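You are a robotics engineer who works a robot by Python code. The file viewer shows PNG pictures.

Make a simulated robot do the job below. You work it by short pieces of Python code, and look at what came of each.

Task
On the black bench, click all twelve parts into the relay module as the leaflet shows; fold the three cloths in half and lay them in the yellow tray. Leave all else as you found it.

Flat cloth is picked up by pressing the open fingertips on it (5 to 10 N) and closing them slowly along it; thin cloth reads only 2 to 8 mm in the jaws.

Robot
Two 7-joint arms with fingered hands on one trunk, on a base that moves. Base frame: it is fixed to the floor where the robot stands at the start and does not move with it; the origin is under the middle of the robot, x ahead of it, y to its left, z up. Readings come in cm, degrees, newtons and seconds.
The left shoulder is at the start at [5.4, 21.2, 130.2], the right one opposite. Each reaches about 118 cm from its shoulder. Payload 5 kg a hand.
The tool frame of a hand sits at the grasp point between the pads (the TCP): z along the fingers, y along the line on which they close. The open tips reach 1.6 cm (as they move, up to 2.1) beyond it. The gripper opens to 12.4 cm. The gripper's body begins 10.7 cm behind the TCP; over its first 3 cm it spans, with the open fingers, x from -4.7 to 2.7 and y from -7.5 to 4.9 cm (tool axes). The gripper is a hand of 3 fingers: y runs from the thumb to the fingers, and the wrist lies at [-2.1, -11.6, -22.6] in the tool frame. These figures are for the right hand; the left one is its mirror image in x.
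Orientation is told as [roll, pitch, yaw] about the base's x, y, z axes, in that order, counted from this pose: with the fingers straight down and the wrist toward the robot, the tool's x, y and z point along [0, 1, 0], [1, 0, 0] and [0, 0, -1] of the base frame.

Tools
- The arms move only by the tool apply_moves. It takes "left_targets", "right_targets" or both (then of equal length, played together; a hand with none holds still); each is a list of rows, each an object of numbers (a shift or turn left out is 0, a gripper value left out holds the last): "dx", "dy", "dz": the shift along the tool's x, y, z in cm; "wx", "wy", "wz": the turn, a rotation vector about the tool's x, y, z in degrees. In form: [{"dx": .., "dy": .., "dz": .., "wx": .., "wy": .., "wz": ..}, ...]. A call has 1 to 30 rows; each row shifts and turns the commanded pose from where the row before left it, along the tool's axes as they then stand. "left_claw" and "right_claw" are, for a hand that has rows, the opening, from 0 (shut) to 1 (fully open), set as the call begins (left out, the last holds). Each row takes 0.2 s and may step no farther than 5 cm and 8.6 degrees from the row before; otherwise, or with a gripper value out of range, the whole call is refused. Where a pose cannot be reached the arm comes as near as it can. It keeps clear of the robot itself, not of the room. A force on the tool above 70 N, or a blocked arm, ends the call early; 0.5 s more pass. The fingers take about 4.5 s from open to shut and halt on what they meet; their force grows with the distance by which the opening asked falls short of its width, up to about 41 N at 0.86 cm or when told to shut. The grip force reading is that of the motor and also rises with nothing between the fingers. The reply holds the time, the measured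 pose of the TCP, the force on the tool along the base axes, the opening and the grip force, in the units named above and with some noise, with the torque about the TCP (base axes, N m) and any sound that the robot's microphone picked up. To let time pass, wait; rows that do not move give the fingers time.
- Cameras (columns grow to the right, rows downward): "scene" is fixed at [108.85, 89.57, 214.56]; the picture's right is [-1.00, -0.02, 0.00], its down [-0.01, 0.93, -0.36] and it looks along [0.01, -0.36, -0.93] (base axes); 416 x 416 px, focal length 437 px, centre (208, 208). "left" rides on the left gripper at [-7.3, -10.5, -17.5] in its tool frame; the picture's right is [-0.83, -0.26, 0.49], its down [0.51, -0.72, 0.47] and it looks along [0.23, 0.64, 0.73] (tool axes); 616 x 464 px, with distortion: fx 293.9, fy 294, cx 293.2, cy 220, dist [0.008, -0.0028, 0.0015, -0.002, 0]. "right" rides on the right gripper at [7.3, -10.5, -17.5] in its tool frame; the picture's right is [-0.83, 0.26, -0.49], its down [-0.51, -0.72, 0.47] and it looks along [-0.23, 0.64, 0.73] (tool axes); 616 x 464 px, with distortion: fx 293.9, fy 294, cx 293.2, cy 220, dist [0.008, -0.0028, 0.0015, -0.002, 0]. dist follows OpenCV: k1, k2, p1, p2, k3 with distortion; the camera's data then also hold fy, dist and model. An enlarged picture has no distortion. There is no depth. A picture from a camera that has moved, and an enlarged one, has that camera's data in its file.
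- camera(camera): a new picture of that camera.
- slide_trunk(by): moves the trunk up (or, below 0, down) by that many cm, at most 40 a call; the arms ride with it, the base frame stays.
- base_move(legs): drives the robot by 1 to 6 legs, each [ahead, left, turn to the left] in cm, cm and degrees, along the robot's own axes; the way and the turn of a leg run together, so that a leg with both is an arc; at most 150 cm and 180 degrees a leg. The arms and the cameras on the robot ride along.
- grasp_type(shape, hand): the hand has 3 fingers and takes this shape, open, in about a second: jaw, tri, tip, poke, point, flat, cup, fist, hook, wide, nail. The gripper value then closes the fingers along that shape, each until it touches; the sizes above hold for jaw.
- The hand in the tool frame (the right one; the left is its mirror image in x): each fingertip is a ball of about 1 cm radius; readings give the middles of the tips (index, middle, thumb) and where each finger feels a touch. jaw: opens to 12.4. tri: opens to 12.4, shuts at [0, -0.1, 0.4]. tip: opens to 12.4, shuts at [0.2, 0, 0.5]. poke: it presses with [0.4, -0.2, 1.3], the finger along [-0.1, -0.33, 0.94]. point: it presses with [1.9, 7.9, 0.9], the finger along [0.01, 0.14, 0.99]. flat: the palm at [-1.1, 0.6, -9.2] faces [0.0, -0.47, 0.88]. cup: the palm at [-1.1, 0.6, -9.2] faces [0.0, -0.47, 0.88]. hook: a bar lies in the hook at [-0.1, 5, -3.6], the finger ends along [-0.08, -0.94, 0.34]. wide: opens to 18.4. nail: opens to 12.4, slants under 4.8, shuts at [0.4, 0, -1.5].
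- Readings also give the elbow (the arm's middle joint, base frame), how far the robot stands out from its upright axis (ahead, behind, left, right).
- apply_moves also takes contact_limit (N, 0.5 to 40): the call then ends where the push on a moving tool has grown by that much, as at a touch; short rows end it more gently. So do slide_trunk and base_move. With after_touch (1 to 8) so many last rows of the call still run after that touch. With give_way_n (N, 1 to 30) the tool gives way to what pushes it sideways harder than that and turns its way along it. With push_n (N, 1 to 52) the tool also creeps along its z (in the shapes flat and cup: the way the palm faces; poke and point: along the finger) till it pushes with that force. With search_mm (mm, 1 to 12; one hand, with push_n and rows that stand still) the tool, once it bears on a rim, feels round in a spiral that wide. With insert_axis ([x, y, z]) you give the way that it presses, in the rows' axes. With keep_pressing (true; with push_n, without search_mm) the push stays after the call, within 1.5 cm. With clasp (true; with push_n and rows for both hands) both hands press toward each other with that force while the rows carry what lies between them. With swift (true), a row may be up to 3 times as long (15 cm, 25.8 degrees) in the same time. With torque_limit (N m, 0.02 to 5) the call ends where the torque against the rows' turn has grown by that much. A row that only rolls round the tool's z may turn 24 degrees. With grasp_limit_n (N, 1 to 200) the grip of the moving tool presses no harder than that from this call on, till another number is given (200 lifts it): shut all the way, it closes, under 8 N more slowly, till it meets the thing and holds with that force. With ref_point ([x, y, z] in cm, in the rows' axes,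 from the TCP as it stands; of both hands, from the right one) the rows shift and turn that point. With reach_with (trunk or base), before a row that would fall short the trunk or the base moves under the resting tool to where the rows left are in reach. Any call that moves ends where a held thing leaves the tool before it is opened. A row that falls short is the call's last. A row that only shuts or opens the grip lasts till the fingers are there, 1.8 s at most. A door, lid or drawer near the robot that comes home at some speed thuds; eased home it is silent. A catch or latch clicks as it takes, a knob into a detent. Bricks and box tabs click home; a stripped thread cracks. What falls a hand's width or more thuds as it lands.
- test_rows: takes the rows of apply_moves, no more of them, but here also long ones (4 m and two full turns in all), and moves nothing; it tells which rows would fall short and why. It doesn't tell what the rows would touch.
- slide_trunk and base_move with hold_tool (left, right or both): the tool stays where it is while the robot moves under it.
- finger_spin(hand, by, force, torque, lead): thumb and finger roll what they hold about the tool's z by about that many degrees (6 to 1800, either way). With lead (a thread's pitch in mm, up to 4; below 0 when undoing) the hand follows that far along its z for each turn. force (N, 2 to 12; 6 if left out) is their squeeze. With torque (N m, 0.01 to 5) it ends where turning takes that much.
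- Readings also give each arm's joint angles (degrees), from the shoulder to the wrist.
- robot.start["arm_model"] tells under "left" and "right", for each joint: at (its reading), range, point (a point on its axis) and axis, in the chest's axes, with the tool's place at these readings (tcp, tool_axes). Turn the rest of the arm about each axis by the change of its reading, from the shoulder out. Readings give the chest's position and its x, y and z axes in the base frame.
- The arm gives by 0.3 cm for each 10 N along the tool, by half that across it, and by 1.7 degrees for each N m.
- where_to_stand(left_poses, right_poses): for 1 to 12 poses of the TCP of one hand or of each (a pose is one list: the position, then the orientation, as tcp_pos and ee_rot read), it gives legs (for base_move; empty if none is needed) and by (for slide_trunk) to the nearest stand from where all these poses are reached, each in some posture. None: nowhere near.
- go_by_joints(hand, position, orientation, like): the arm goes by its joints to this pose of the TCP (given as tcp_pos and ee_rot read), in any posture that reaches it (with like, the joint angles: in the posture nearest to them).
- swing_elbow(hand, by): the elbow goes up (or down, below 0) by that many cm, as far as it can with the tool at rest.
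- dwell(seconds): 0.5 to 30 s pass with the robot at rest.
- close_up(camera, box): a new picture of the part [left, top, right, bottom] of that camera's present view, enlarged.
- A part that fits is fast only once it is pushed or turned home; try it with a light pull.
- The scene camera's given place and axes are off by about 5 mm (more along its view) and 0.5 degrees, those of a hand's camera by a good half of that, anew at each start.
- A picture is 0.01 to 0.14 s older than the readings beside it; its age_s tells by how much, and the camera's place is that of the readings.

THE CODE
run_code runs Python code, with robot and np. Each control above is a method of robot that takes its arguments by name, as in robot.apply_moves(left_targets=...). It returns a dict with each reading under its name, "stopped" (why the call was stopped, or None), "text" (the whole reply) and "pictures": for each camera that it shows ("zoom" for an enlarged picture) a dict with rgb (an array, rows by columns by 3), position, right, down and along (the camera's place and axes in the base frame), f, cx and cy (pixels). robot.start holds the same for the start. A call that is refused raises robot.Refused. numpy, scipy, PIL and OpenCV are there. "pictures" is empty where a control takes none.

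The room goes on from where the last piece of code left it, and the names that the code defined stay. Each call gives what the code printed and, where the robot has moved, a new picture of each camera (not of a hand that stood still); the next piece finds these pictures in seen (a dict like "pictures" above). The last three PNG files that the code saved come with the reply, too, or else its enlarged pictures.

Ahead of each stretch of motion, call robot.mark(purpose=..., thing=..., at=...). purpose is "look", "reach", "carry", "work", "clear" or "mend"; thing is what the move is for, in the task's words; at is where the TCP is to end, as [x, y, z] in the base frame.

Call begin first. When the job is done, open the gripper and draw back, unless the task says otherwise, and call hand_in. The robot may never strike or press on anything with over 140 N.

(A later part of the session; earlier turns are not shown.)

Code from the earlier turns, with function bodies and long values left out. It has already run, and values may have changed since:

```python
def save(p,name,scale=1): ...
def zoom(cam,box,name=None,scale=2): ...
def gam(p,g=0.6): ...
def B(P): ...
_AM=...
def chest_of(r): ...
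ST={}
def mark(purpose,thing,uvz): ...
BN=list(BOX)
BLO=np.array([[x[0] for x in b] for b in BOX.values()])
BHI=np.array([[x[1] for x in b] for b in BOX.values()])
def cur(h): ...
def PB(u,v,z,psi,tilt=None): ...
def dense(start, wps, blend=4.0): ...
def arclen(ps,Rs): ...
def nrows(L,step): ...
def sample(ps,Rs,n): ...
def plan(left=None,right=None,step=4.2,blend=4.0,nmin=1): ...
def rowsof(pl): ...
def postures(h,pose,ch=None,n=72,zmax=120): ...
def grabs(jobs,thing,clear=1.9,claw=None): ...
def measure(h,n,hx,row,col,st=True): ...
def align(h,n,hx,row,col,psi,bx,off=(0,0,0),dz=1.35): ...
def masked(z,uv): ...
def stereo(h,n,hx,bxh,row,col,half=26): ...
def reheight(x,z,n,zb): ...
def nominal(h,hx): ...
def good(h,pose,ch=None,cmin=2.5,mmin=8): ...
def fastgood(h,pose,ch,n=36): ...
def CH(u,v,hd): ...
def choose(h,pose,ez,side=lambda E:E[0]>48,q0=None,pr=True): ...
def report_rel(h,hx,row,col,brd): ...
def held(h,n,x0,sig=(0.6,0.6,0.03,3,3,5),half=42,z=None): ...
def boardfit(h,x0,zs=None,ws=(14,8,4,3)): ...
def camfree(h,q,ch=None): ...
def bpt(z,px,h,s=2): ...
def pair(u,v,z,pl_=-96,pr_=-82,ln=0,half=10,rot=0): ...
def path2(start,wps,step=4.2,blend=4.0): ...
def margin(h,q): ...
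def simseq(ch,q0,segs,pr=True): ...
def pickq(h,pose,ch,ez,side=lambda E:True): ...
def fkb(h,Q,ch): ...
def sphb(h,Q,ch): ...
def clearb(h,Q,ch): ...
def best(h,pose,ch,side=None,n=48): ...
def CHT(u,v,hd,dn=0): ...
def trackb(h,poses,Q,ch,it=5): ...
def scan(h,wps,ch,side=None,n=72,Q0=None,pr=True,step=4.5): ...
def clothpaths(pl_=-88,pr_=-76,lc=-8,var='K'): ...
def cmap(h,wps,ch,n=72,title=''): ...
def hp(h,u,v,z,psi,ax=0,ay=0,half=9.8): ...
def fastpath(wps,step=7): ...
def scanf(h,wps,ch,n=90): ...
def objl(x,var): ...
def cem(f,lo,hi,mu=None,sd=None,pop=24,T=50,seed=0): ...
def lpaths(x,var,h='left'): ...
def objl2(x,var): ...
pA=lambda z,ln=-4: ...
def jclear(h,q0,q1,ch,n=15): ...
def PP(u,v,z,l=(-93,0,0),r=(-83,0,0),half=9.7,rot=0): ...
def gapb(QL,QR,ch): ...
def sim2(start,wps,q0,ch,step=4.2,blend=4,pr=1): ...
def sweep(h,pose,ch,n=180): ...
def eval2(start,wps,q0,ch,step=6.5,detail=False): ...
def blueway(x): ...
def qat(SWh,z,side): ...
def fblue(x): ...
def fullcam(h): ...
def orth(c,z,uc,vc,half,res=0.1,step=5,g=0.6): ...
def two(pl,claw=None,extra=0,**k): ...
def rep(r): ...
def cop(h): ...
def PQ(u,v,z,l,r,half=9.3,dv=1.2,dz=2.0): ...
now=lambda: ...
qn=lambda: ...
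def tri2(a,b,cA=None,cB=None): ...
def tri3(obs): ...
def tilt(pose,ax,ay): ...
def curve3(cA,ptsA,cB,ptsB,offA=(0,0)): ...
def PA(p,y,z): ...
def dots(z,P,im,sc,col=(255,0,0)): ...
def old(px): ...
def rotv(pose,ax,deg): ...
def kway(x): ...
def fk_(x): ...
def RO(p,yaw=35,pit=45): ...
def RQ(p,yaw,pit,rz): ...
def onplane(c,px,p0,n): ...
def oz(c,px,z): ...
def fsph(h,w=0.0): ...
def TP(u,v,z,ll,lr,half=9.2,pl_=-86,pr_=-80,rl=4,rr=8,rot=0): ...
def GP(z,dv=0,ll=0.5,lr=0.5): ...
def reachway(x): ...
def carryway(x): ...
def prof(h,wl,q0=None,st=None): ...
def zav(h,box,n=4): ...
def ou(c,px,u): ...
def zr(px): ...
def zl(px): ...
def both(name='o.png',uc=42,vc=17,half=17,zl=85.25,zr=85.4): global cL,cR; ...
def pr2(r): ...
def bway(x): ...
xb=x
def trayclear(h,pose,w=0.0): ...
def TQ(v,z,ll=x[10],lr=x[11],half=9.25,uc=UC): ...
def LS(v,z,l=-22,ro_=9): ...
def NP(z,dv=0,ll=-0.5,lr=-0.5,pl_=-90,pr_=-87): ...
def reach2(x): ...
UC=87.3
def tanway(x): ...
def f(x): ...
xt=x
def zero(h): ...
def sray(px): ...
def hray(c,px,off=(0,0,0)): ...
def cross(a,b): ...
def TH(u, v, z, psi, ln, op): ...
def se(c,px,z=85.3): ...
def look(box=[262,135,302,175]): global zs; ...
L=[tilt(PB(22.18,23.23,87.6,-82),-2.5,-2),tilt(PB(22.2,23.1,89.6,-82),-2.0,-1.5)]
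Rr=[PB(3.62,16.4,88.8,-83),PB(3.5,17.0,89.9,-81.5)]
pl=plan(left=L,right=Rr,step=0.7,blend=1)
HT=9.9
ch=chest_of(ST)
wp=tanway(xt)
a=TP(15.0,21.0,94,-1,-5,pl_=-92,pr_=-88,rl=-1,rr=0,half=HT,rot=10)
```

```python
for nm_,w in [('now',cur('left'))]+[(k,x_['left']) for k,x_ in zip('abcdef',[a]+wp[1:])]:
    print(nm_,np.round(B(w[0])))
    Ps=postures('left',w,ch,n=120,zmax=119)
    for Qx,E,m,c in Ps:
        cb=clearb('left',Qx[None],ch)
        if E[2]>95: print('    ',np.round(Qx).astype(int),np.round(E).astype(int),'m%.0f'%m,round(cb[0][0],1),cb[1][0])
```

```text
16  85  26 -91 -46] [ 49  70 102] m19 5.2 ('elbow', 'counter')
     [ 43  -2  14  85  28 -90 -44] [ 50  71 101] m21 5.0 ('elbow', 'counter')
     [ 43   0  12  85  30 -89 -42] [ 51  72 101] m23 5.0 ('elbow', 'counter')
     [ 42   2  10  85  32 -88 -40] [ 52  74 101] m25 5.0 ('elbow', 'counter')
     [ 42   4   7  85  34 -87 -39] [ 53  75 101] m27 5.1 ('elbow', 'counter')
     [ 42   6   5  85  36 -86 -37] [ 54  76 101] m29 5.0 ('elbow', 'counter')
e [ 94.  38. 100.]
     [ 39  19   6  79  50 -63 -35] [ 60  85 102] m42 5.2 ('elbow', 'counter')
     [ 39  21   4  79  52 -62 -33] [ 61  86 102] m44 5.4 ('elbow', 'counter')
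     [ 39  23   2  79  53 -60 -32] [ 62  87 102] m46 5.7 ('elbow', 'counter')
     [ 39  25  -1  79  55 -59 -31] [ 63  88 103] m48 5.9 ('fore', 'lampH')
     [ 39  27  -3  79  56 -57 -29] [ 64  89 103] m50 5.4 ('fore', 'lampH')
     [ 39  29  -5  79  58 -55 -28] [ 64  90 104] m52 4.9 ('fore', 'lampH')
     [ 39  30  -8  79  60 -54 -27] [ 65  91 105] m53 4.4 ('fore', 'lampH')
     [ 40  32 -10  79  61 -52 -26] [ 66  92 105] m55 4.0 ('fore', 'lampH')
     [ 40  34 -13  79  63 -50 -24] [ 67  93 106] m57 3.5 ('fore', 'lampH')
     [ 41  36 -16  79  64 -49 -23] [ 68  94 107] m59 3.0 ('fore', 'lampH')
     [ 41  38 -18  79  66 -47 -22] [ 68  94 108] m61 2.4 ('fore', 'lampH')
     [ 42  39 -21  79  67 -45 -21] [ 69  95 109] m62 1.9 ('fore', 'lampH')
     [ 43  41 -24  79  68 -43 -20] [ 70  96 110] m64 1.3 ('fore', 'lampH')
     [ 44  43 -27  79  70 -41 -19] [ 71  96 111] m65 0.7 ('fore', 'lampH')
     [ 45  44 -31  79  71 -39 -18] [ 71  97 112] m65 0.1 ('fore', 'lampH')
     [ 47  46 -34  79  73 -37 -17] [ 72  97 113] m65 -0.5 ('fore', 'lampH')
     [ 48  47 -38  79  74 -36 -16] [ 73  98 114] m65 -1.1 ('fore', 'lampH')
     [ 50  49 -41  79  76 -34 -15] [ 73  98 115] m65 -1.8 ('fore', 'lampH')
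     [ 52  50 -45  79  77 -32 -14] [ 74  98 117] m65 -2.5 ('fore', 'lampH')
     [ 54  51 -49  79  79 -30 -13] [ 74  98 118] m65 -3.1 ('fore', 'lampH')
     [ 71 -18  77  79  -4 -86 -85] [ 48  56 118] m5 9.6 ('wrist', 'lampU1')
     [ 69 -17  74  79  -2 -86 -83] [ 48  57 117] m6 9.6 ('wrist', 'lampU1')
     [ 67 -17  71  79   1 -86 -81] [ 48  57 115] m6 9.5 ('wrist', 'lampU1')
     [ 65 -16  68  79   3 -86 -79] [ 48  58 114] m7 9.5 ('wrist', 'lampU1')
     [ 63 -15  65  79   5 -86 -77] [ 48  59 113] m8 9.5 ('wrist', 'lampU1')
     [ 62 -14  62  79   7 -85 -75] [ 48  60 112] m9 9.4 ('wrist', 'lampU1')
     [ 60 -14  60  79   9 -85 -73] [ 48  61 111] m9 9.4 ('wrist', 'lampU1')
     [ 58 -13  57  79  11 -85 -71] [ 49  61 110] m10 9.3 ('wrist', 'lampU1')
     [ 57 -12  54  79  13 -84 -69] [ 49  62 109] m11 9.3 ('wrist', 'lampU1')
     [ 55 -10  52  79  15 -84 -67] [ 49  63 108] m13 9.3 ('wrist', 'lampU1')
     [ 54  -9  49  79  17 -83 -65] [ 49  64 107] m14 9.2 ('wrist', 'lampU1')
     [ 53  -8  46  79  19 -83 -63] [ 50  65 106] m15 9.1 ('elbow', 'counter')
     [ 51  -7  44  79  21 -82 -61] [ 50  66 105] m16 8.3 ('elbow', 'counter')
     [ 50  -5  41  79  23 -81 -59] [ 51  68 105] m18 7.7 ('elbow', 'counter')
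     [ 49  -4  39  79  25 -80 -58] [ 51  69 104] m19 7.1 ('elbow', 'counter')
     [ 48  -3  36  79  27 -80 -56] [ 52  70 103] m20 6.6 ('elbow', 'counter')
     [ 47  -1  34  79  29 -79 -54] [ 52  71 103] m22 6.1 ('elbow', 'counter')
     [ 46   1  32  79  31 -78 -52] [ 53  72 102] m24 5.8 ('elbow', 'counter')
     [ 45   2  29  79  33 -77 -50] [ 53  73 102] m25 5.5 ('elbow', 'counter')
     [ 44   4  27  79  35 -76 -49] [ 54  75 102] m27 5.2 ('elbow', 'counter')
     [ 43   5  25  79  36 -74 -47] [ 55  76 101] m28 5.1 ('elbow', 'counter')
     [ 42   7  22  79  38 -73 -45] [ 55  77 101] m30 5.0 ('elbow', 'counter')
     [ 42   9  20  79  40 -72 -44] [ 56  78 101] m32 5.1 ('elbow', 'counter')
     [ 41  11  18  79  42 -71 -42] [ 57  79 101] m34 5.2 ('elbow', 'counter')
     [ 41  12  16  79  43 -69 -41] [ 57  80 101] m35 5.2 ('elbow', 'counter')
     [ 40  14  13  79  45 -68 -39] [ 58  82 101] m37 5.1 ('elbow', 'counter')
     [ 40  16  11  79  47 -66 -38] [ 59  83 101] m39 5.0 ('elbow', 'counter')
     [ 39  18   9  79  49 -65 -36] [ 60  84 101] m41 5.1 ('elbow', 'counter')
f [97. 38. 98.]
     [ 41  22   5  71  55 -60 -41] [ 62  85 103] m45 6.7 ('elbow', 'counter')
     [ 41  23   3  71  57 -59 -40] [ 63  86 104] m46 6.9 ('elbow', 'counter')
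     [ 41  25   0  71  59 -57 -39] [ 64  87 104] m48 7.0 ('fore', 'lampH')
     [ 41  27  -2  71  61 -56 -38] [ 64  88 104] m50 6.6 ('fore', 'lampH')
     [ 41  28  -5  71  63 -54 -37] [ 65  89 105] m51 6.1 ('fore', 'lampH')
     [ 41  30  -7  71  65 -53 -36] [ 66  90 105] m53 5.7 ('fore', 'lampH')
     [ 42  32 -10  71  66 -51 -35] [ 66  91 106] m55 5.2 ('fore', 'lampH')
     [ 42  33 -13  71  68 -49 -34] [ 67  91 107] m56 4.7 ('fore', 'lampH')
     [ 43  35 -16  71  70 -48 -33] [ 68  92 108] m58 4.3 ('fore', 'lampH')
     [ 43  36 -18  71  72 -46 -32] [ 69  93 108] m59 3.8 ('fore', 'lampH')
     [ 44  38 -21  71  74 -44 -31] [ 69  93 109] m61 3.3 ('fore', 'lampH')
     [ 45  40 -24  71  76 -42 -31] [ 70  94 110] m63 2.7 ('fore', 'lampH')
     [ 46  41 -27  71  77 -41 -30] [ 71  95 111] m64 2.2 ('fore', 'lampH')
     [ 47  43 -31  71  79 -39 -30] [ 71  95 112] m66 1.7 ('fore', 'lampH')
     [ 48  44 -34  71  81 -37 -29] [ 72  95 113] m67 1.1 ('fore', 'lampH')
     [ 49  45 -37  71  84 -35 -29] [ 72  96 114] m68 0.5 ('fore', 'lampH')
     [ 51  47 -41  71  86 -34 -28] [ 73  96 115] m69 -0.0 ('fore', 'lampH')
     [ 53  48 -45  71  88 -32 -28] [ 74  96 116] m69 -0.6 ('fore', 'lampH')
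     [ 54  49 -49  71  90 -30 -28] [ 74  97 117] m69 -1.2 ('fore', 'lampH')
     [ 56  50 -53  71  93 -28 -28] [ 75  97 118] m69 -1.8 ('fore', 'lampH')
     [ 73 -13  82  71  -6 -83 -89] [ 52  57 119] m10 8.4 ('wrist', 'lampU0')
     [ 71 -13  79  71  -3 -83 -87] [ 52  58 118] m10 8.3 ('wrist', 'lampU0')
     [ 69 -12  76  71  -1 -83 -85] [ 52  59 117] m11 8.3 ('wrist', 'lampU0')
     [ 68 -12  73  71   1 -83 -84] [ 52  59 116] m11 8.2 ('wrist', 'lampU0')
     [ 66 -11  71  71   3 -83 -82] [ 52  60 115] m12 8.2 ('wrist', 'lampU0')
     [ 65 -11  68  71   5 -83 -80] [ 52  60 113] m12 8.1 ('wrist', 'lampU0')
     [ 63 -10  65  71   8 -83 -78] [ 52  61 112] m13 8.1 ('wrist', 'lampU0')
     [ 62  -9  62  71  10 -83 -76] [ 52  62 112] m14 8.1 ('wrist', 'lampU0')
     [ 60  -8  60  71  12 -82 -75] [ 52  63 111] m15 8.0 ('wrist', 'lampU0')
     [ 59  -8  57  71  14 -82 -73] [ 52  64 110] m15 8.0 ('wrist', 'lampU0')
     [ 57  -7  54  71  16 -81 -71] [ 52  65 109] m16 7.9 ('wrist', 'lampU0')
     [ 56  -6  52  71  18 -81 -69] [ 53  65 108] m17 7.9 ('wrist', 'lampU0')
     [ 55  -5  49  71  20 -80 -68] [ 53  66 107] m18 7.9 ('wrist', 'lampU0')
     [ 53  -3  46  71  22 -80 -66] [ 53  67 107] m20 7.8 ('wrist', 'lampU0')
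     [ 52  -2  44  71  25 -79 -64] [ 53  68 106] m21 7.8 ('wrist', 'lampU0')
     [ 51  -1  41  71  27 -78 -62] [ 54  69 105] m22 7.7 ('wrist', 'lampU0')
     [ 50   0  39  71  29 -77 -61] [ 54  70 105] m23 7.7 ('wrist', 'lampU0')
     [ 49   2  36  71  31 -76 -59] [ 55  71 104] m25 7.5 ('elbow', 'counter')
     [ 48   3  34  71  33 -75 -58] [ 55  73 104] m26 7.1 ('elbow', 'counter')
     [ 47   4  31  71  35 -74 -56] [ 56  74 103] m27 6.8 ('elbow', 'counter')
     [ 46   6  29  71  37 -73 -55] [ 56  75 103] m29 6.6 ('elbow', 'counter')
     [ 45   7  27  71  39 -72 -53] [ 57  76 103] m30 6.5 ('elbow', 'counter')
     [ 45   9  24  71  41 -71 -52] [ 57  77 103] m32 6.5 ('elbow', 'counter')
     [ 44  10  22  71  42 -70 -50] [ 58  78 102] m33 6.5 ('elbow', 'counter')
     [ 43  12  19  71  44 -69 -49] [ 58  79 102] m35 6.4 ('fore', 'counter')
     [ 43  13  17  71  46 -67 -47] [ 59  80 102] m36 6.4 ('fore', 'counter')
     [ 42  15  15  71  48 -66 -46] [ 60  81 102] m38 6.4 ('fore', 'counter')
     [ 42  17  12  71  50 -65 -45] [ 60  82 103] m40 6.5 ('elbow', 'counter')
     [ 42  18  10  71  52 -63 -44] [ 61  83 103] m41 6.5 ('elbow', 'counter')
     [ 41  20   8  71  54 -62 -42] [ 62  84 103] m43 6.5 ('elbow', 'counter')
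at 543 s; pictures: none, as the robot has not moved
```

```python
WL=[w['left'] for w in [a]+wp[1:]]
def run_from(h,st,Q,wl):
    d=dense(st,wl,4); ps=sample(*d,nrows(arclen(*d)[-1],4.2)); T=trackb(h,ps,Q,ch); out=[]
    for i in range(len(Q)):
        c,nm,E=clearb(h,T[:,i],ch); k=c.argmin(); lo,hi=_AM[h]['rg'].T; mg=np.minimum(T[:,i]-lo,hi-T[:,i]).min()
        out.append((round(float(c[k]),1),nm[k],int(k),int(mg),np.round(E[-1]).astype(int).tolist()))
    return out
for nm_,st,rest in [('now',cur('left'),WL),('a',WL[0],WL[1:]),('b',WL[1],WL[2:])]:
    Ps=[p for p in postures('left',st,ch,n=120,zmax=113) if p[0][2]<20 and p[0][2]>-90]
    Ps.sort(key=lambda p:p[0][2])
    o=run_from('left',st,[p[0] for p in Ps],rest)
    print(nm_)
    for p,r_ in list(zip(Ps,o))[::2]: print('  ',np.round(p[0]).astype(int),np.round(p[1],1),round(float(clearb('left',p[0][None],ch)[0][0]),1),r_)
```

```text
now
   [ 64   5 -89  97  23 -72  66] [ 56.6  64.9 112.1] 10.9 (-5.8, ('fore', 'lampH'), 18, 28, [76, 97, 121])
   [ 60   5 -85  97  21 -74  62] [ 55.3  66.3 109.3] 11.0 (-5.5, ('fore', 'lampH'), 13, 28, [75, 97, 120])
   [ 56   5 -80  97  18 -75  57] [ 53.7  67.6 106.7] 9.4 (-4.2, ('fore', 'lampH'), 18, 27, [74, 97, 118])
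   [ 52   4 -76  97  15 -77  53] [ 51.8  68.9 104.3] 7.0 (-2.8, ('fore', 'lampH'), 18, 26, [73, 96, 115])
   [ 47   2 -71  97  13 -78  48] [ 49.6  70.2 102.1] 5.1 (-1.3, ('fore', 'lampH'), 18, 25, [72, 96, 113])
   [ 43   1 -67  97  10 -79  43] [ 47.2  71.3 100.1] 4.6 (0.3, ('fore', 'lampH'), 18, 24, [71, 94, 111])
   [ 39  -1 -63  97   7 -79  39] [44.5 72.4 98.4] 5.0 (1.9, ('fore', 'lampH'), 18, 22, [69, 93, 109])
   [ 36  -3 -59  97   4 -80  34] [41.6 73.4 97. ] 4.7 (3.5, ('fore', 'lampH'), 18, 19, [67, 91, 107])
   [ 32  -5 -55  97   1 -80  29] [38.6 74.3 95.8] 6.2 (4.2, ('elbow', 'counter'), 5, 17, [66, 90, 105])
   [ 29  -8 -51  97  -2 -80  25] [35.5 75.1 95. ] 7.9 (3.5, ('elbow', 'counter'), 7, 14, [64, 88, 104])
   [ 25 -11 -47  97  -5 -80  20] [32.2 75.7 94.5] 7.0 (3.1, ('elbow', 'counter'), 9, 12, [62, 85, 103])
   [ 22 -14 -44  97  -8 -79  15] [28.9 76.2 94.3] 6.4 (3.2, ('elbow', 'counter'), 10, 8, [61, 83, 103])
   [ 19 -17 -41  97 -11 -78  11] [25.6 76.6 94.4] 6.3 (3.0, ('elbow', 'counter'), 9, 5, [60, 81, 102])
   [ 16 -20 -37  97 -14 -77   6] [22.3 76.9 94.8] 6.5 (3.2, ('elbow', 'counter'), 10, 2, [58, 79, 102])
a
   [ 65   7 -83  99  27 -77  61] [ 57.6  65.3 112.7] 8.4 (-5.5, ('fore', 'lampH'), 17, 31, [76, 97, 120])
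   [ 60   6 -79  99  24 -79  56] [ 56.1  66.4 109.9] 8.5 (-4.5, ('fore', 'lampH'), 17, 30, [75, 97, 118])
   [ 56   5 -74  99  21 -80  52] [ 54.2  67.5 107.2] 8.5 (-3.2, ('fore', 'lampH'), 17, 29, [74, 96, 116])
   [ 52   4 -70  99  18 -82  47] [ 52.   68.5 104.8] 7.5 (-1.7, ('fore', 'lampH'), 17, 27, [72, 96, 114])
   [ 48   2 -65  99  15 -83  43] [ 49.6  69.5 102.6] 5.7 (-0.1, ('fore', 'lampH'), 17, 26, [71, 95, 111])
   [ 44   0 -61  99  12 -84  38] [ 47.   70.4 100.7] 5.4 (1.5, ('fore', 'lampH'), 17, 23, [69, 94, 109])
   [ 40  -2 -57  99   8 -85  34] [44.1 71.3 99. ] 5.5 (3.0, ('fore', 'lampH'), 17, 21, [68, 92, 107])
   [ 37  -5 -53  99   5 -86  29] [41.1 72.  97.7] 5.6 (4.3, ('elbow', 'counter'), 4, 19, [66, 90, 106])
   [ 33  -8 -50  99   2 -86  24] [37.9 72.7 96.6] 7.3 (3.7, ('elbow', 'counter'), 6, 16, [64, 88, 104])
   [ 30 -11 -46  99  -2 -86  19] [34.6 73.2 95.9] 8.5 (3.2, ('elbow', 'counter'), 7, 13, [63, 86, 103])
   [ 27 -14 -43  99  -5 -86  15] [31.2 73.6 95.5] 8.5 (3.1, ('elbow', 'counter'), 9, 10, [61, 84, 103])
   [ 24 -17 -39  99  -8 -85  10] [27.8 73.9 95.5] 8.5 (3.2, ('elbow', 'counter'), 7, 6, [60, 82, 102])
   [ 21 -20 -36  99 -12 -84   5] [24.4 74.1 95.7] 8.5 (3.1, ('elbow', 'counter'), 9, 3, [59, 80, 102])
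b
   [ 61  18 -66  94  46 -67  23] [ 63.8  72.8 111.8] 4.8 (-2.7, ('fore', 'lampH'), 13, 42, [73, 96, 115])
   [ 57  16 -60  94  43 -70  19] [ 61.8  73.1 109.3] 4.8 (-1.2, ('fore', 'lampH'), 13, 40, [72, 96, 113])
   [ 54  14 -55  94  40 -73  16] [ 59.5  73.2 106.9] 4.8 (0.4, ('fore', 'lampH'), 13, 37, [70, 94, 111])
   [ 50  11 -50  94  37 -76  12] [ 57.1  73.2 104.8] 4.8 (2.0, ('fore', 'lampH'), 13, 35, [69, 93, 109])
   [ 47   8 -45  94  34 -79   8] [ 54.4  73.1 102.9] 4.8 (3.5, ('fore', 'lampH'), 13, 32, [67, 91, 107])
   [ 44   5 -41  94  31 -81   4] [ 51.5  72.9 101.3] 4.5 (4.4, ('elbow', 'counter'), 0, 29, [66, 90, 105])
   [ 41   2 -36  94  28 -83   0] [ 48.6  72.6 100. ] 4.8 (3.5, ('elbow', 'counter'), 2, 25, [64, 88, 104])
   [ 39  -2 -32  94  24 -85  -4] [45.5 72.1 99. ] 4.4 (3.2, ('elbow', 'counter'), 3, 22, [62, 86, 103])
   [ 37  -5 -28  94  21 -87  -8] [42.3 71.5 98.3] 4.8 (3.1, ('elbow', 'counter'), 5, 18, [61, 83, 103])
   [ 35  -9 -24  94  17 -88 -12] [39.2 70.9 97.9] 4.8 (3.1, ('elbow', 'counter'), 4, 14, [60, 81, 102])
   [ 33 -13 -20  94  13 -90 -17] [36.  70.1 97.9] 4.8 (3.1, ('elbow', 'counter'), 5, 10, [58, 79, 102])
   [ 32 -17 -16  94   9 -91 -21] [32.8 69.2 98.2] 4.8 (3.5, ('elbow', 'counter'), 7, 6, [57, 77, 103])
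   [ 31 -21 -12  94   5 -91 -26] [29.8 68.3 98.8] 4.8 (4.1, ('elbow', 'counter'), 8, 2, [56, 75, 103])
at 543 s; pictures: none, as the robot has not moved
```

```python
print(B(np.array(ST['left_elbow'])))
mark('carry','tan cloth',B(cur('left')[0]))
r=robot.swing_elbow(hand='left',by=-8.0); rep(r); print(B(np.array(ST['left_elbow'])))
ch=chest_of(ST)
q=sim2(now(),[a]+wp[1:],qn(),ch,step=3)
```

```text
[ 52.08  68.64 104.7 ]
t 544.1 stopped None []
  left  [22.22 23.07 89.27] F [-0.6, 0.2, -1.2] T [-0.12, -0.11, 0.05] w 0.66 g 13.7 el [41. 74. 97.] [ 35  -4 -58  97   3 -80  34] (4.9, 'elbow', 'counter')
        tips [[-0.83, 1.0, 0.32], [1.42, 0.99, 0.27], [-0.14, -0.86, 0.18]] touch None
  right [ 3.56 16.97 89.91] F [0.1, 0.2, -0.5] T [-0.06, -0.04, 0.0] w 0.18 g 14.3 el [-37.  38. 135.] [ 53  88 -82 125  23 -58  95] (12.4, 'palm', 'bench')
        tips [[0.89, 0.94, 0.49], [-1.47, 0.7, 0.34], [0.18, -0.95, 0.16]] touch None
[41.01 73.52 96.81]
  left  clear 3.8 ('fore', 'lampH') @26/30 marg 19 j2 @0 q4 71..99 end [ 42  33 -12  71  67 -50 -34] [ 67  91 107]
  right clear 5.4 ('palm', 'shelf') @11/30 marg 11 j4 @5 q4 74..133 end [ 70  -2 -78  74  17 -96 103] [ 28  39 117]
  gap (np.float64(1.5), 'cam', 'cam', 1)
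at 544 s; pictures: scene
```

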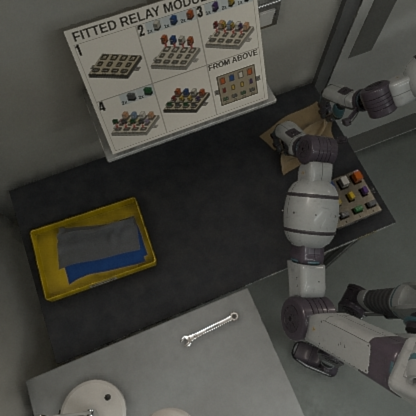

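```python
x_=xt
a=TP(15.5,21.3,94.5,-1,-5,pl_=-93,pr_=-88,rl=-1,rr=0,half=HT,rot=10)
b=TP(31.8,24.0,98.3,0,-11,pl_=-96.7,pr_=-84,rl=-3.3,rr=0.6,half=HT,rot=1.5)
c=TP(52,29.5,100.2,x_[17],x_[18],pl_=x_[19],pr_=x_[20],rl=x_[21],rr=x_[22],half=HT)
y=xb; o1=dict(pl_=y[6],pr_=y[7],rl=y[8],rr=y[9],half=HT)
d=TP(68,32,100.8,y[0],y[1],pl_=y[2],pr_=y[3],rl=y[16],rr=y[17],half=HT)
e=TP(84.5,37.6,100.6,y[4],y[5],rot=-1,**o1)
q1=sim2(now(),[a,b,c],qn(),ch,step=3)
q2=sim2(c,[d,e],q1,ch,step=3)
pl=path2(now(),[a,b,c],2.8,4); print(len(pl['left']))
print([round(float(np.linalg.norm(l[0]-r_[0])),1) for l,r_ in zip(pl['left'],pl['right'])])
rows=rowsof(pl); print(robot.test_rows(**rows)['text'])
```

```text
left  clear 3.7 ('elbow', 'counter') @6/17 marg 19 j2 @0 q4 95..101 end [ 46  23 -32  95  50 -78  -7] [ 63  82 105]
  right clear 5.4 ('palm', 'shelf') @11/17 marg 9 j4 @6 q4 125..135 end [ 63  43 -76 125  17 -99 103] [ -7  27 118]
  gap (np.float64(1.6), 'cam', 'cam', 1)
  left  clear 3.8 ('fore', 'lampH') @12/14 marg 38 j6 @0 q4 78..95 end [ 41  33 -12  78  62 -52 -26] [ 67  91 106]
  right clear 6.4 ('fore', 'shelf') @8/14 marg 12 j6 @6 q4 81..124 end [ 71   2 -77  81  19 -99 102] [ 26  37 118]
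  gap (np.float64(4.2), 'cam', 'cam', 13)
18
[19.6, 19.6, 19.5, 19.5, 19.5, 19.5, 19.5, 19.6, 19.6, 19.6, 19.7, 19.7, 19.7, 19.7, 19.8, 19.8, 19.8, 19.8]
every row is in reach
left fingertips at the last pose, as now bent (base frame): [[117.7, 42.5, 100.0], [119.9, 43.1, 99.9], [117.9, 44.4, 100.0]]
right fingertips at the last pose, as now bent (base frame): [[101.4, 35.2, 100.2], [99.3, 34.0, 100.0], [99.7, 36.2, 100.0]]
at 544 s; pictures: scene
```

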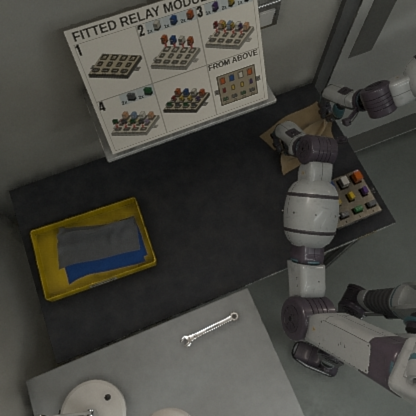

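```python
mark('carry','tan cloth',B(c['left'][0]))
r=two(pl); ch=chest_of(ST)
q2=sim2(now(),[d,e],qn(),ch,step=3)
z=zoom('scene',[130,120,280,270]); save(gam(z['rgb'],0.6),'s.png',2)
for h in ('left','right'): save(gam(robot.camera(camera=h)['pictures'][h]['rgb'],0.6),h[0]+'.png',2)
```

```text
t 548.3 stopped None []
  left  [ 61.96  29.41 100.31] F [-0.8, 0.1, -0.9] T [-0.1, -0.06, 0.05] w 0.66 g 13.9 el [ 66.  83. 108.] [ 50  27 -40  95  54 -73  -3] (6.1, 'palm', 'shelf')
        tips [[-0.83, 1.0, 0.32], [1.42, 0.99, 0.27], [-0.14, -0.86, 0.18]] touch None
  right [ 42.06  29.07 100.42] F [0.7, 0.5, -0.4] T [-0.05, 0.03, -0.04] w 0.14 g 13.8 el [ -7.  27. 118.] [ 63  43 -76 125  17 -99 103] (6.9, 'palm', 'shelf')
        tips [[0.91, 0.77, 0.45], [-1.42, 0.68, 0.43], [0.18, -0.95, 0.16]] touch None
  left  clear 1.8 ('fore', 'lampH') @11/14 marg 43 j6 @0 q4 78..95 end [ 43  38 -21  78  67 -46 -22] [ 69  94 109]
  right clear 6.4 ('fore', 'shelf') @8/14 marg 12 j6 @6 q4 81..124 end [ 71   2 -77  81  19 -99 102] [ 26  37 118]
  gap (np.float64(4.2), 'cam', 'cam', 13)
at 549 s; pictures: scene, right, left, s.png, l.png, r.png
```

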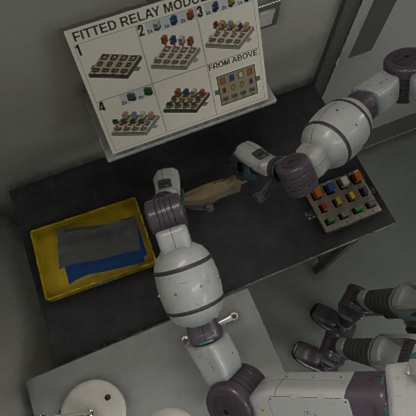

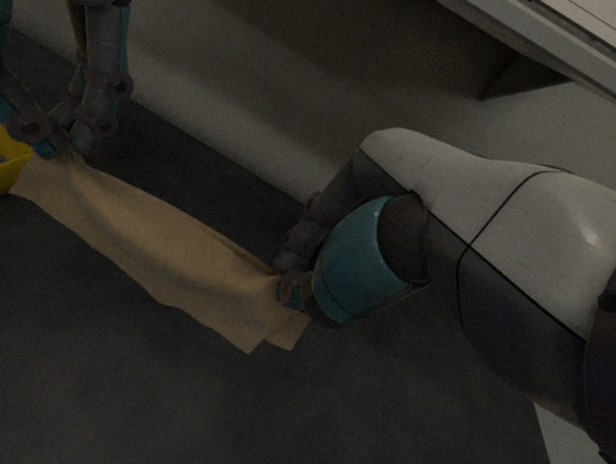

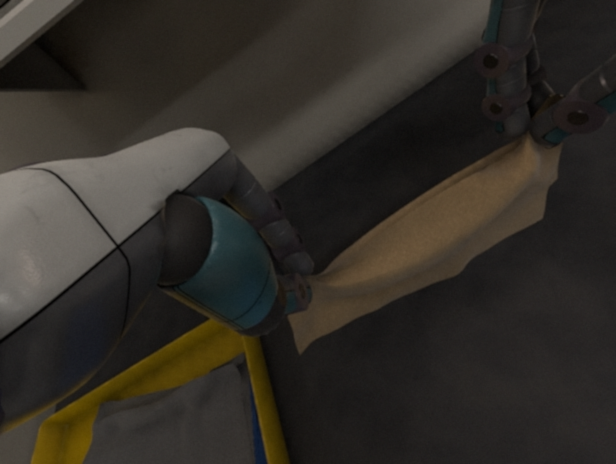

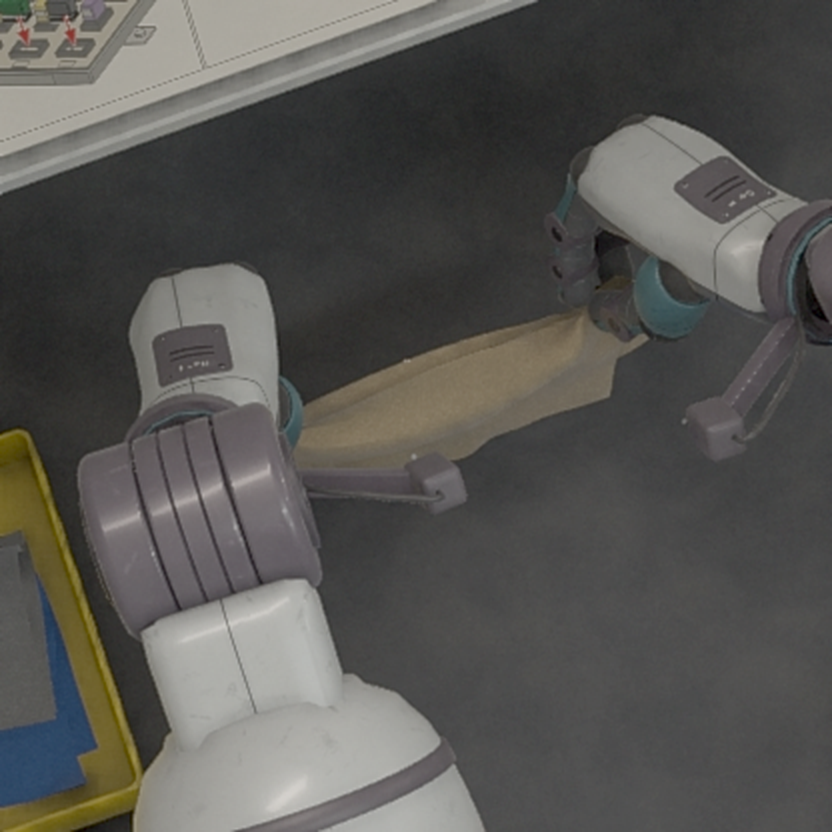

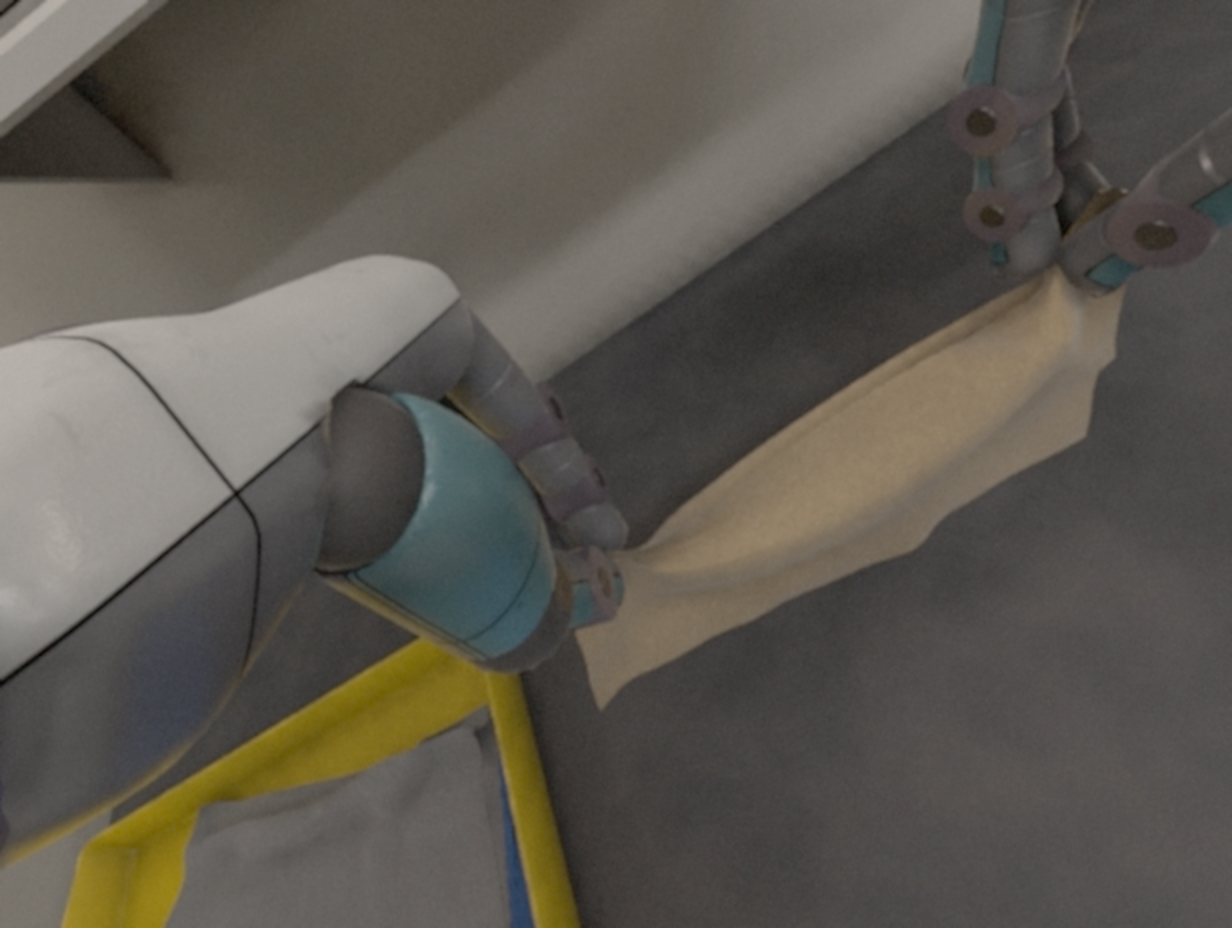

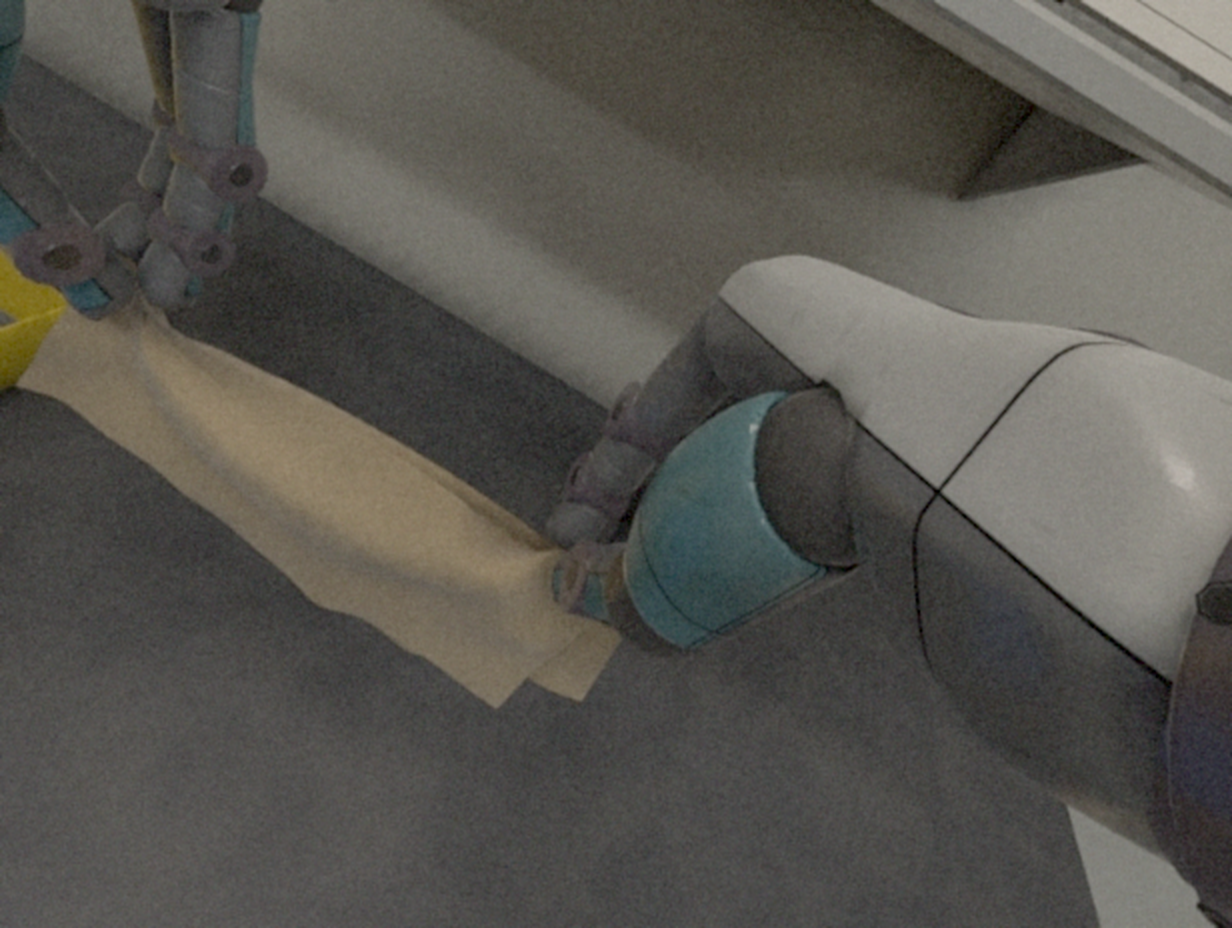

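```python
cL=fullcam('left'); cR=fullcam('right')
ro=(0,0.6,-0.2)
for n_,pa,pb in [('FL',(600,708),(17,385)),('FR',(1085,436),(497,708)),('BR',(1114,358),(582,700)),('Fmid',(915,548),(317,603))]:
    print(n_,cross(hray(cL,pa),hray(cR,pb,ro)))
HT=9.8
o1=dict(pl_=y[6],pr_=y[7],rl=y[8],rr=y[9],half=HT)
d=TP(68,32,100.8,y[0],y[1],pl_=y[2],pr_=y[3],rl=y[16],rr=y[17],half=HT)
e=TP(84.5,37.6,100.6,y[4],y[5],rot=-1,**o1); f_=TP(UC,38.2,99,y[4],y[5],rot=-2,**o1)
st=cur('left'); Ps=[p for p in postures('left',st,ch,n=120,zmax=110) if p[0][2]<20 and p[0][2]>-60]; Ps.sort(key=lambda p:p[0][2])
o=run_from('left',st,[p[0] for p in Ps],[w['left'] for w in (d,e,f_)])
for p,r_ in list(zip(Ps,o)): print('  ',np.round(p[0]).astype(int),np.round(p[1],1),round(float(clearb('left',p[0][None],ch)[0][0]),1),r_)
print(B(np.array(ST['left_elbow'])))
```

```text
FL (array([65.51, 31.59, 93.42]), np.float64(0.03))
FR (array([41.63, 31.06, 89.67]), np.float64(0.04))
BR (array([38.23, 28.98, 90.29]), np.float64(0.05))
Fmid (array([50.73, 31.95, 91.31]), np.float64(0.01))
   [ 52  29 -42  95  56 -71  -1] [ 67.3  83.7 109.1] 6.1 (1.2, ('fore', 'lampH'), 7, 44, [70, 93, 110])
   [ 50  27 -39  95  54 -73  -3] [ 66.2  83.3 108. ] 6.1 (1.9, ('fore', 'lampH'), 7, 42, [69, 93, 109])
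   [ 49  26 -37  95  53 -75  -4] [ 65.1  82.8 106.8] 6.1 (2.7, ('fore', 'lampH'), 8, 41, [68, 92, 108])
   [ 47  24 -34  95  51 -77  -6] [ 63.9  82.4 105.8] 6.1 (3.4, ('fore', 'lampH'), 8, 39, [68, 91, 107])
   [ 46  22 -31  95  50 -78  -7] [ 62.7  81.8 104.8] 6.1 (4.0, ('fore', 'lampH'), 8, 37, [67, 90, 107])
   [ 45  20 -29  95  48 -80  -9] [ 61.4  81.3 103.9] 6.1 (4.7, ('fore', 'lampH'), 8, 35, [66, 89, 106])
   [ 44  18 -26  95  46 -82 -10] [ 60.2  80.7 103.1] 6.0 (5.3, ('fore', 'lampH'), 8, 34, [65, 88, 105])
   [ 43  16 -24  95  44 -83 -12] [ 58.9  80.  102.3] 5.3 (5.4, ('elbow', 'counter'), 0, 32, [65, 87, 105])
   [ 42  14 -22  95  43 -85 -13] [ 57.5  79.4 101.6] 4.7 (4.8, ('elbow', 'counter'), 0, 30, [64, 86, 104])
   [ 41  12 -19  95  41 -87 -15] [ 56.2  78.7 101. ] 4.2 (4.3, ('elbow', 'counter'), 0, 29, [63, 85, 104])
   [ 41  10 -17  95  39 -88 -17] [ 54.8  77.9 100.4] 3.8 (3.9, ('elbow', 'counter'), 0, 27, [62, 84, 103])
   [ 40   8 -15  95  37 -89 -19] [53.4 77.1 99.9] 3.4 (3.5, ('elbow', 'counter'), 0, 26, [62, 83, 103])
   [ 40   6 -13  95  35 -91 -21] [52.1 76.3 99.6] 3.3 (3.3, ('elbow', 'counter'), 0, 24, [61, 82, 103])
   [ 39   4 -11  95  33 -92 -22] [50.7 75.5 99.3] 3.5 (3.4, ('elbow', 'counter'), 0, 23, [60, 81, 103])
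   [ 39   2  -8  95  31 -93 -24] [49.3 74.7 99. ] 3.7 (3.7, ('elbow', 'counter'), 1, 22, [60, 80, 103])
   [ 39   0  -6  95  29 -94 -26] [47.9 73.8 98.9] 3.4 (3.5, ('elbow', 'counter'), 0, 21, [59, 79, 103])
   [ 38  -2  -4  95  27 -96 -28] [46.5 72.9 98.9] 3.2 (3.3, ('elbow', 'counter'), 0, 20, [58, 78, 103])
   [ 38  -4  -2  95  25 -97 -30] [45.1 72.  98.9] 3.5 (3.4, ('elbow', 'counter'), 1, 19, [58, 77, 103])
   [ 38  -6   0  95  23 -97 -33] [43.8 71.1 99. ] 4.2 (3.7, ('elbow', 'counter'), 1, 17, [57, 76, 103])
   [ 38  -9   2  95  20 -98 -35] [42.5 70.1 99.2] 5.1 (4.0, ('elbow', 'counter'), 2, 15, [57, 75, 103])
   [ 38 -11   4  95  18 -99 -37] [41.1 69.2 99.5] 6.0 (4.5, ('elbow', 'counter'), 2, 13, [56, 74, 104])
   [  39  -13    6   95   16 -100  -39] [39.8 68.2 99.8] 6.0 (5.0, ('elbow', 'counter'), 3, 10, [56, 73, 104])
   [  39  -15    9   95   14 -100  -41] [ 38.6  67.3 100.3] 6.0 (5.5, ('elbow', 'counter'), 4, 8, [55, 72, 104])
   [  39  -17   11   95   11 -101  -44] [ 37.4  66.3 100.8] 6.0 (5.9, ('elbow', 'counter'), 5, 6, [55, 71, 105])
   [  40  -19   13   95    9 -101  -46] [ 36.2  65.3 101.4] 6.0 (6.3, ('palm', 'shelf'), 0, 4, [54, 70, 105])
   [  40  -21   15   95    6 -102  -48] [ 35.   64.4 102.1] 6.0 (6.3, ('palm', 'shelf'), 0, 2, [54, 69, 106])
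[ 66.31  83.34 107.99]
at 549 s; pictures: none, as the robot has not moved
```

```python
UR=77.9; SEP=19.55
def LAY(vl,zl,vr,zr,t,ur=None,dpl=0):
    ur=UR if ur is None else ur
    m=lambda i,j:xb[i]*(1-t)+xb[j]*t
    du=np.sqrt(SEP**2-(vl-vr)**2-(zl-zr)**2); k=-0.04   # the tray is turned a little
    vl2=vl+k*(ur+du-88); vr2=vr+k*(ur-88)
    return {'left':tilt(PB(ur+du,vl2,zl,m(6,12)-2+dpl),m(4,10),m(8,14)),'right':tilt(PB(ur,vr2-0.5,zr+0.2,m(7,13)-2),m(5,11),m(9,15))}
d=TP(66,32,101,y[0],y[1],pl_=y[2],pr_=y[3],rl=y[16],rr=y[17],half=9.65)
d['left']=(d['left'][0]+np.array([0,0,2.6]),d['left'][1]); d['right']=(d['right'][0]+np.array([0,0,-0.6]),d['right'][1])
e=LAY(36.6,102.6,36.4,99.6,0,ur=73.5)
P0=LAY(37.6,101.6,37.6,98.3,0)
PH1=[LAY(36.8,100.1,36.8,96.7,0.05),LAY(34.3,98.9,35.0,96.1,0.2),LAY(31.0,96.3,34.0,95.6,0.4)]
PH2=[LAY(34.5,94.9,34.3,95.8,0.4),LAY(36.0,93.7,34.5,95.9,0.4)]
PH3=[LAY(33.5,92.6,31.5,93.6,0.6),LAY(31,90.6,28.3,91,0.85),LAY(29.6,88.6,26.3,88.8,1),LAY(29.3,87.9,26,88.1,1)]
for el in (108,104,102.5,101.5):
    Q0=min(Ps,key=lambda p:abs(p[1][2]-el)+(100 if p[1][1]<76 else 0))[0]; print('elbow',el)
    q=sim2(now(),[d,e,P0],{'left':Q0,'right':qn()['right']},ch,step=3)
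q=sim2(P0,PH1,q,ch,step=1.5,blend=1.5); q=sim2(PH1[-1],PH2,q,ch,step=1.5,blend=1.5); q=sim2(PH2[-1],PH3,q,ch,step=1.5,blend=1.5)
print([(trayclear('left',w['left'],1.7),trayclear('right',w['right'],1.7)) for w in PH3])
```

```text
elbow 108
  left  clear 1.0 ('fore', 'lampH') @11/15 marg 43 j6 @0 q4 72..95 end [ 46  38 -20  72  71 -48 -28] [ 70  92 110]
  right clear 6.6 ('fore', 'shelf') @8/15 marg 12 j6 @5 q4 73..124 end [ 71  -2 -78  73  18 -95 102] [ 28  39 118]
  gap (np.float64(2.2), 'cam', 'cam', 14)
elbow 104
  left  clear 3.6 ('fore', 'lampH') @14/15 marg 35 j6 @0 q4 72..95 end [ 44  30  -8  72  62 -55 -32] [ 67  89 107]
  right clear 6.6 ('fore', 'shelf') @8/15 marg 12 j6 @5 q4 73..124 end [ 71  -2 -78  73  18 -95 102] [ 28  39 118]
  gap (np.float64(2.2), 'cam', 'cam', 14)
elbow 102.5
  left  clear 4.7 ('fore', 'lampH') @14/15 marg 32 j6 @0 q4 72..95 end [ 44  26  -2  72  59 -59 -34] [ 65  87 106]
  right clear 6.6 ('fore', 'shelf') @8/15 marg 12 j6 @5 q4 73..124 end [ 71  -2 -78  73  18 -95 102] [ 28  39 118]
  gap (np.float64(2.2), 'cam', 'cam', 14)
elbow 101.5
  left  clear 4.8 ('elbow', 'counter') @0/15 marg 30 j6 @0 q4 72..95 end [ 44  25   0  72  57 -60 -36] [ 64  86 105]
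  right clear 6.6 ('fore', 'shelf') @8/15 marg 12 j6 @5 q4 73..124 end [ 71  -2 -78  73  18 -95 102] [ 28  39 118]
  gap (np.float64(2.2), 'cam', 'cam', 14)
  left  clear 5.5 ('fore', 'lampH') @0/8 marg 43 j2 @7 q4 57..72 end [ 51  20  -5  57  54 -57 -43] [ 65  79 108]
  right clear 10.1 ('elbow', 'shelf') @7/8 marg 20 j6 @0 q4 69..73 end [ 71  -1 -77  69  18 -90 100] [ 27  39 117]
  gap (np.float64(2.2), 'cam', 'cam', 0)
  left  clear 8.4 ('fore', 'lampB') @5/6 marg 44 j2 @0 q4 58..63 end [ 46  23  -3  63  56 -58 -44] [ 64  84 105]
  right clear 10.1 ('elbow', 'shelf') @0/6 marg 22 j2 @5 q4 69..69 end [ 71  -1 -77  69  18 -90 100] [ 28  39 117]
  gap (np.float64(3.2), 'cam', 'cam', 0)
  left  clear 6.2 ('palm', 'tray') @9/10 marg 40 j4 @9 q4 42..62 end [ 56  17 -10  42  52 -53 -53] [ 65  75 111]
  right clear 6.6 ('palm', 'tray') @9/10 marg 22 j2 @9 q4 55..69 end [ 69  -1 -77  55  19 -76  96] [ 27  39 116]
  gap (np.float64(4.2), 'cam', 'cam', 9)
[((5.47, 5.26), (4.27, 6.63)), ((5.38, 3.36), (2.68, 4.01)), ((5.19, 1.41), (2.11, 1.8)), ((5.18, 0.71), (1.56, 1.1))]
at 549 s; pictures: none, as the robot has not moved
```

```python
mark('carry','tan cloth',B(P0['left'][0]))
r=robot.swing_elbow(hand='left',by=-6.2); rep(r); ch=chest_of(ST)
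q=sim2(now(),[d,e,P0],qn(),ch,step=3)
pl=path2(now(),[d,e,P0],2.8,4); print(len(pl['left']),[round(float(np.linalg.norm(l[0]-r_[0])),1) for l,r_ in zip(pl['left'],pl['right'])])
t=robot.test_rows(**rowsof(pl))['text']; print(t.split('\n')[0])
cl=clearb('left',trackb('left',pl['left'],[qn()['left']],ch)[:,0],ch)[0].min()
if cl>3.8 and t.startswith('every') and ST['left_width']>0.3:
    k=8
    r=two({h:pl[h][:k] for h in pl}) if False else two(pl)
ch=chest_of(ST)
z=zoom('scene',[20,160,180,320]); save(gam(z['rgb'],0.6),'s.png',2)
for h in ('left','right'): save(gam(robot.camera(camera=h)['pictures'][h]['rgb'],0.6),h[0]+'.png',2)
```

```text
t 550.4 stopped None []
  left  [ 61.95  29.5  100.21] F [-0.6, 0.0, -1.0] T [-0.09, -0.02, 0.03] w 0.66 g 14.3 el [ 58.  80. 102.] [ 42  15 -22  95  43 -84 -13] (4.4, 'elbow', 'counter')
        tips [[-0.83, 1.0, 0.32], [1.42, 0.99, 0.27], [-0.14, -0.86, 0.18]] touch None
  right [ 42.06  29.09 100.34] F [0.2, 0.3, -0.3] T [-0.05, -0.05, -0.01] w 0.14 g 14.2 el [ -7.  27. 118.] [ 63  43 -76 125  17 -99 103] (6.9, 'palm', 'shelf')
        tips [[0.91, 0.77, 0.45], [-1.42, 0.68, 0.43], [0.18, -0.95, 0.16]] touch None
  left  clear 4.9 ('elbow', 'counter') @0/15 marg 31 j6 @0 q4 72..95 end [ 44  25   0  72  57 -60 -35] [ 65  86 105]
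  right clear 6.7 ('fore', 'shelf') @8/15 marg 12 j6 @5 q4 73..124 end [ 71  -2 -78  73  18 -95 102] [ 28  39 118]
  gap (np.float64(2.2), 'cam', 'cam', 14)
16 [19.9, 19.8, 19.7, 19.6, 19.6, 19.6, 19.6, 19.5, 19.5, 19.5, 19.5, 19.5, 19.5, 19.5, 19.5, 19.5]
every row is in reach
t 554.3 stopped None []
  left  [ 97.18  37.11 101.58] F [-0.1, 0.3, -1.4] T [-0.17, -0.06, -0.03] w 0.66 g 13.8 el [ 65.  86. 105.] [ 44  25   0  72  58 -60 -36] (4.7, 'fore', 'lampH')
        tips [[-0.83, 1.0, 0.32], [1.42, 0.99, 0.27], [-0.14, -0.86, 0.18]] touch None
  right [77.84 37.41 98.48] F [0.2, 0.4, -0.2] T [-0.08, -0.03, -0.02] w 0.14 g 14.2 el [ 28.  39. 119.] [ 72  -2 -79  73  19 -95 103] (9.9, 'elbow', 'shelf')
        tips [[0.91, 0.77, 0.45], [-1.42, 0.68, 0.43], [0.18, -0.95, 0.16]] touch None
at 555 s; pictures: scene, right, left, s.png, l.png, r.png
```

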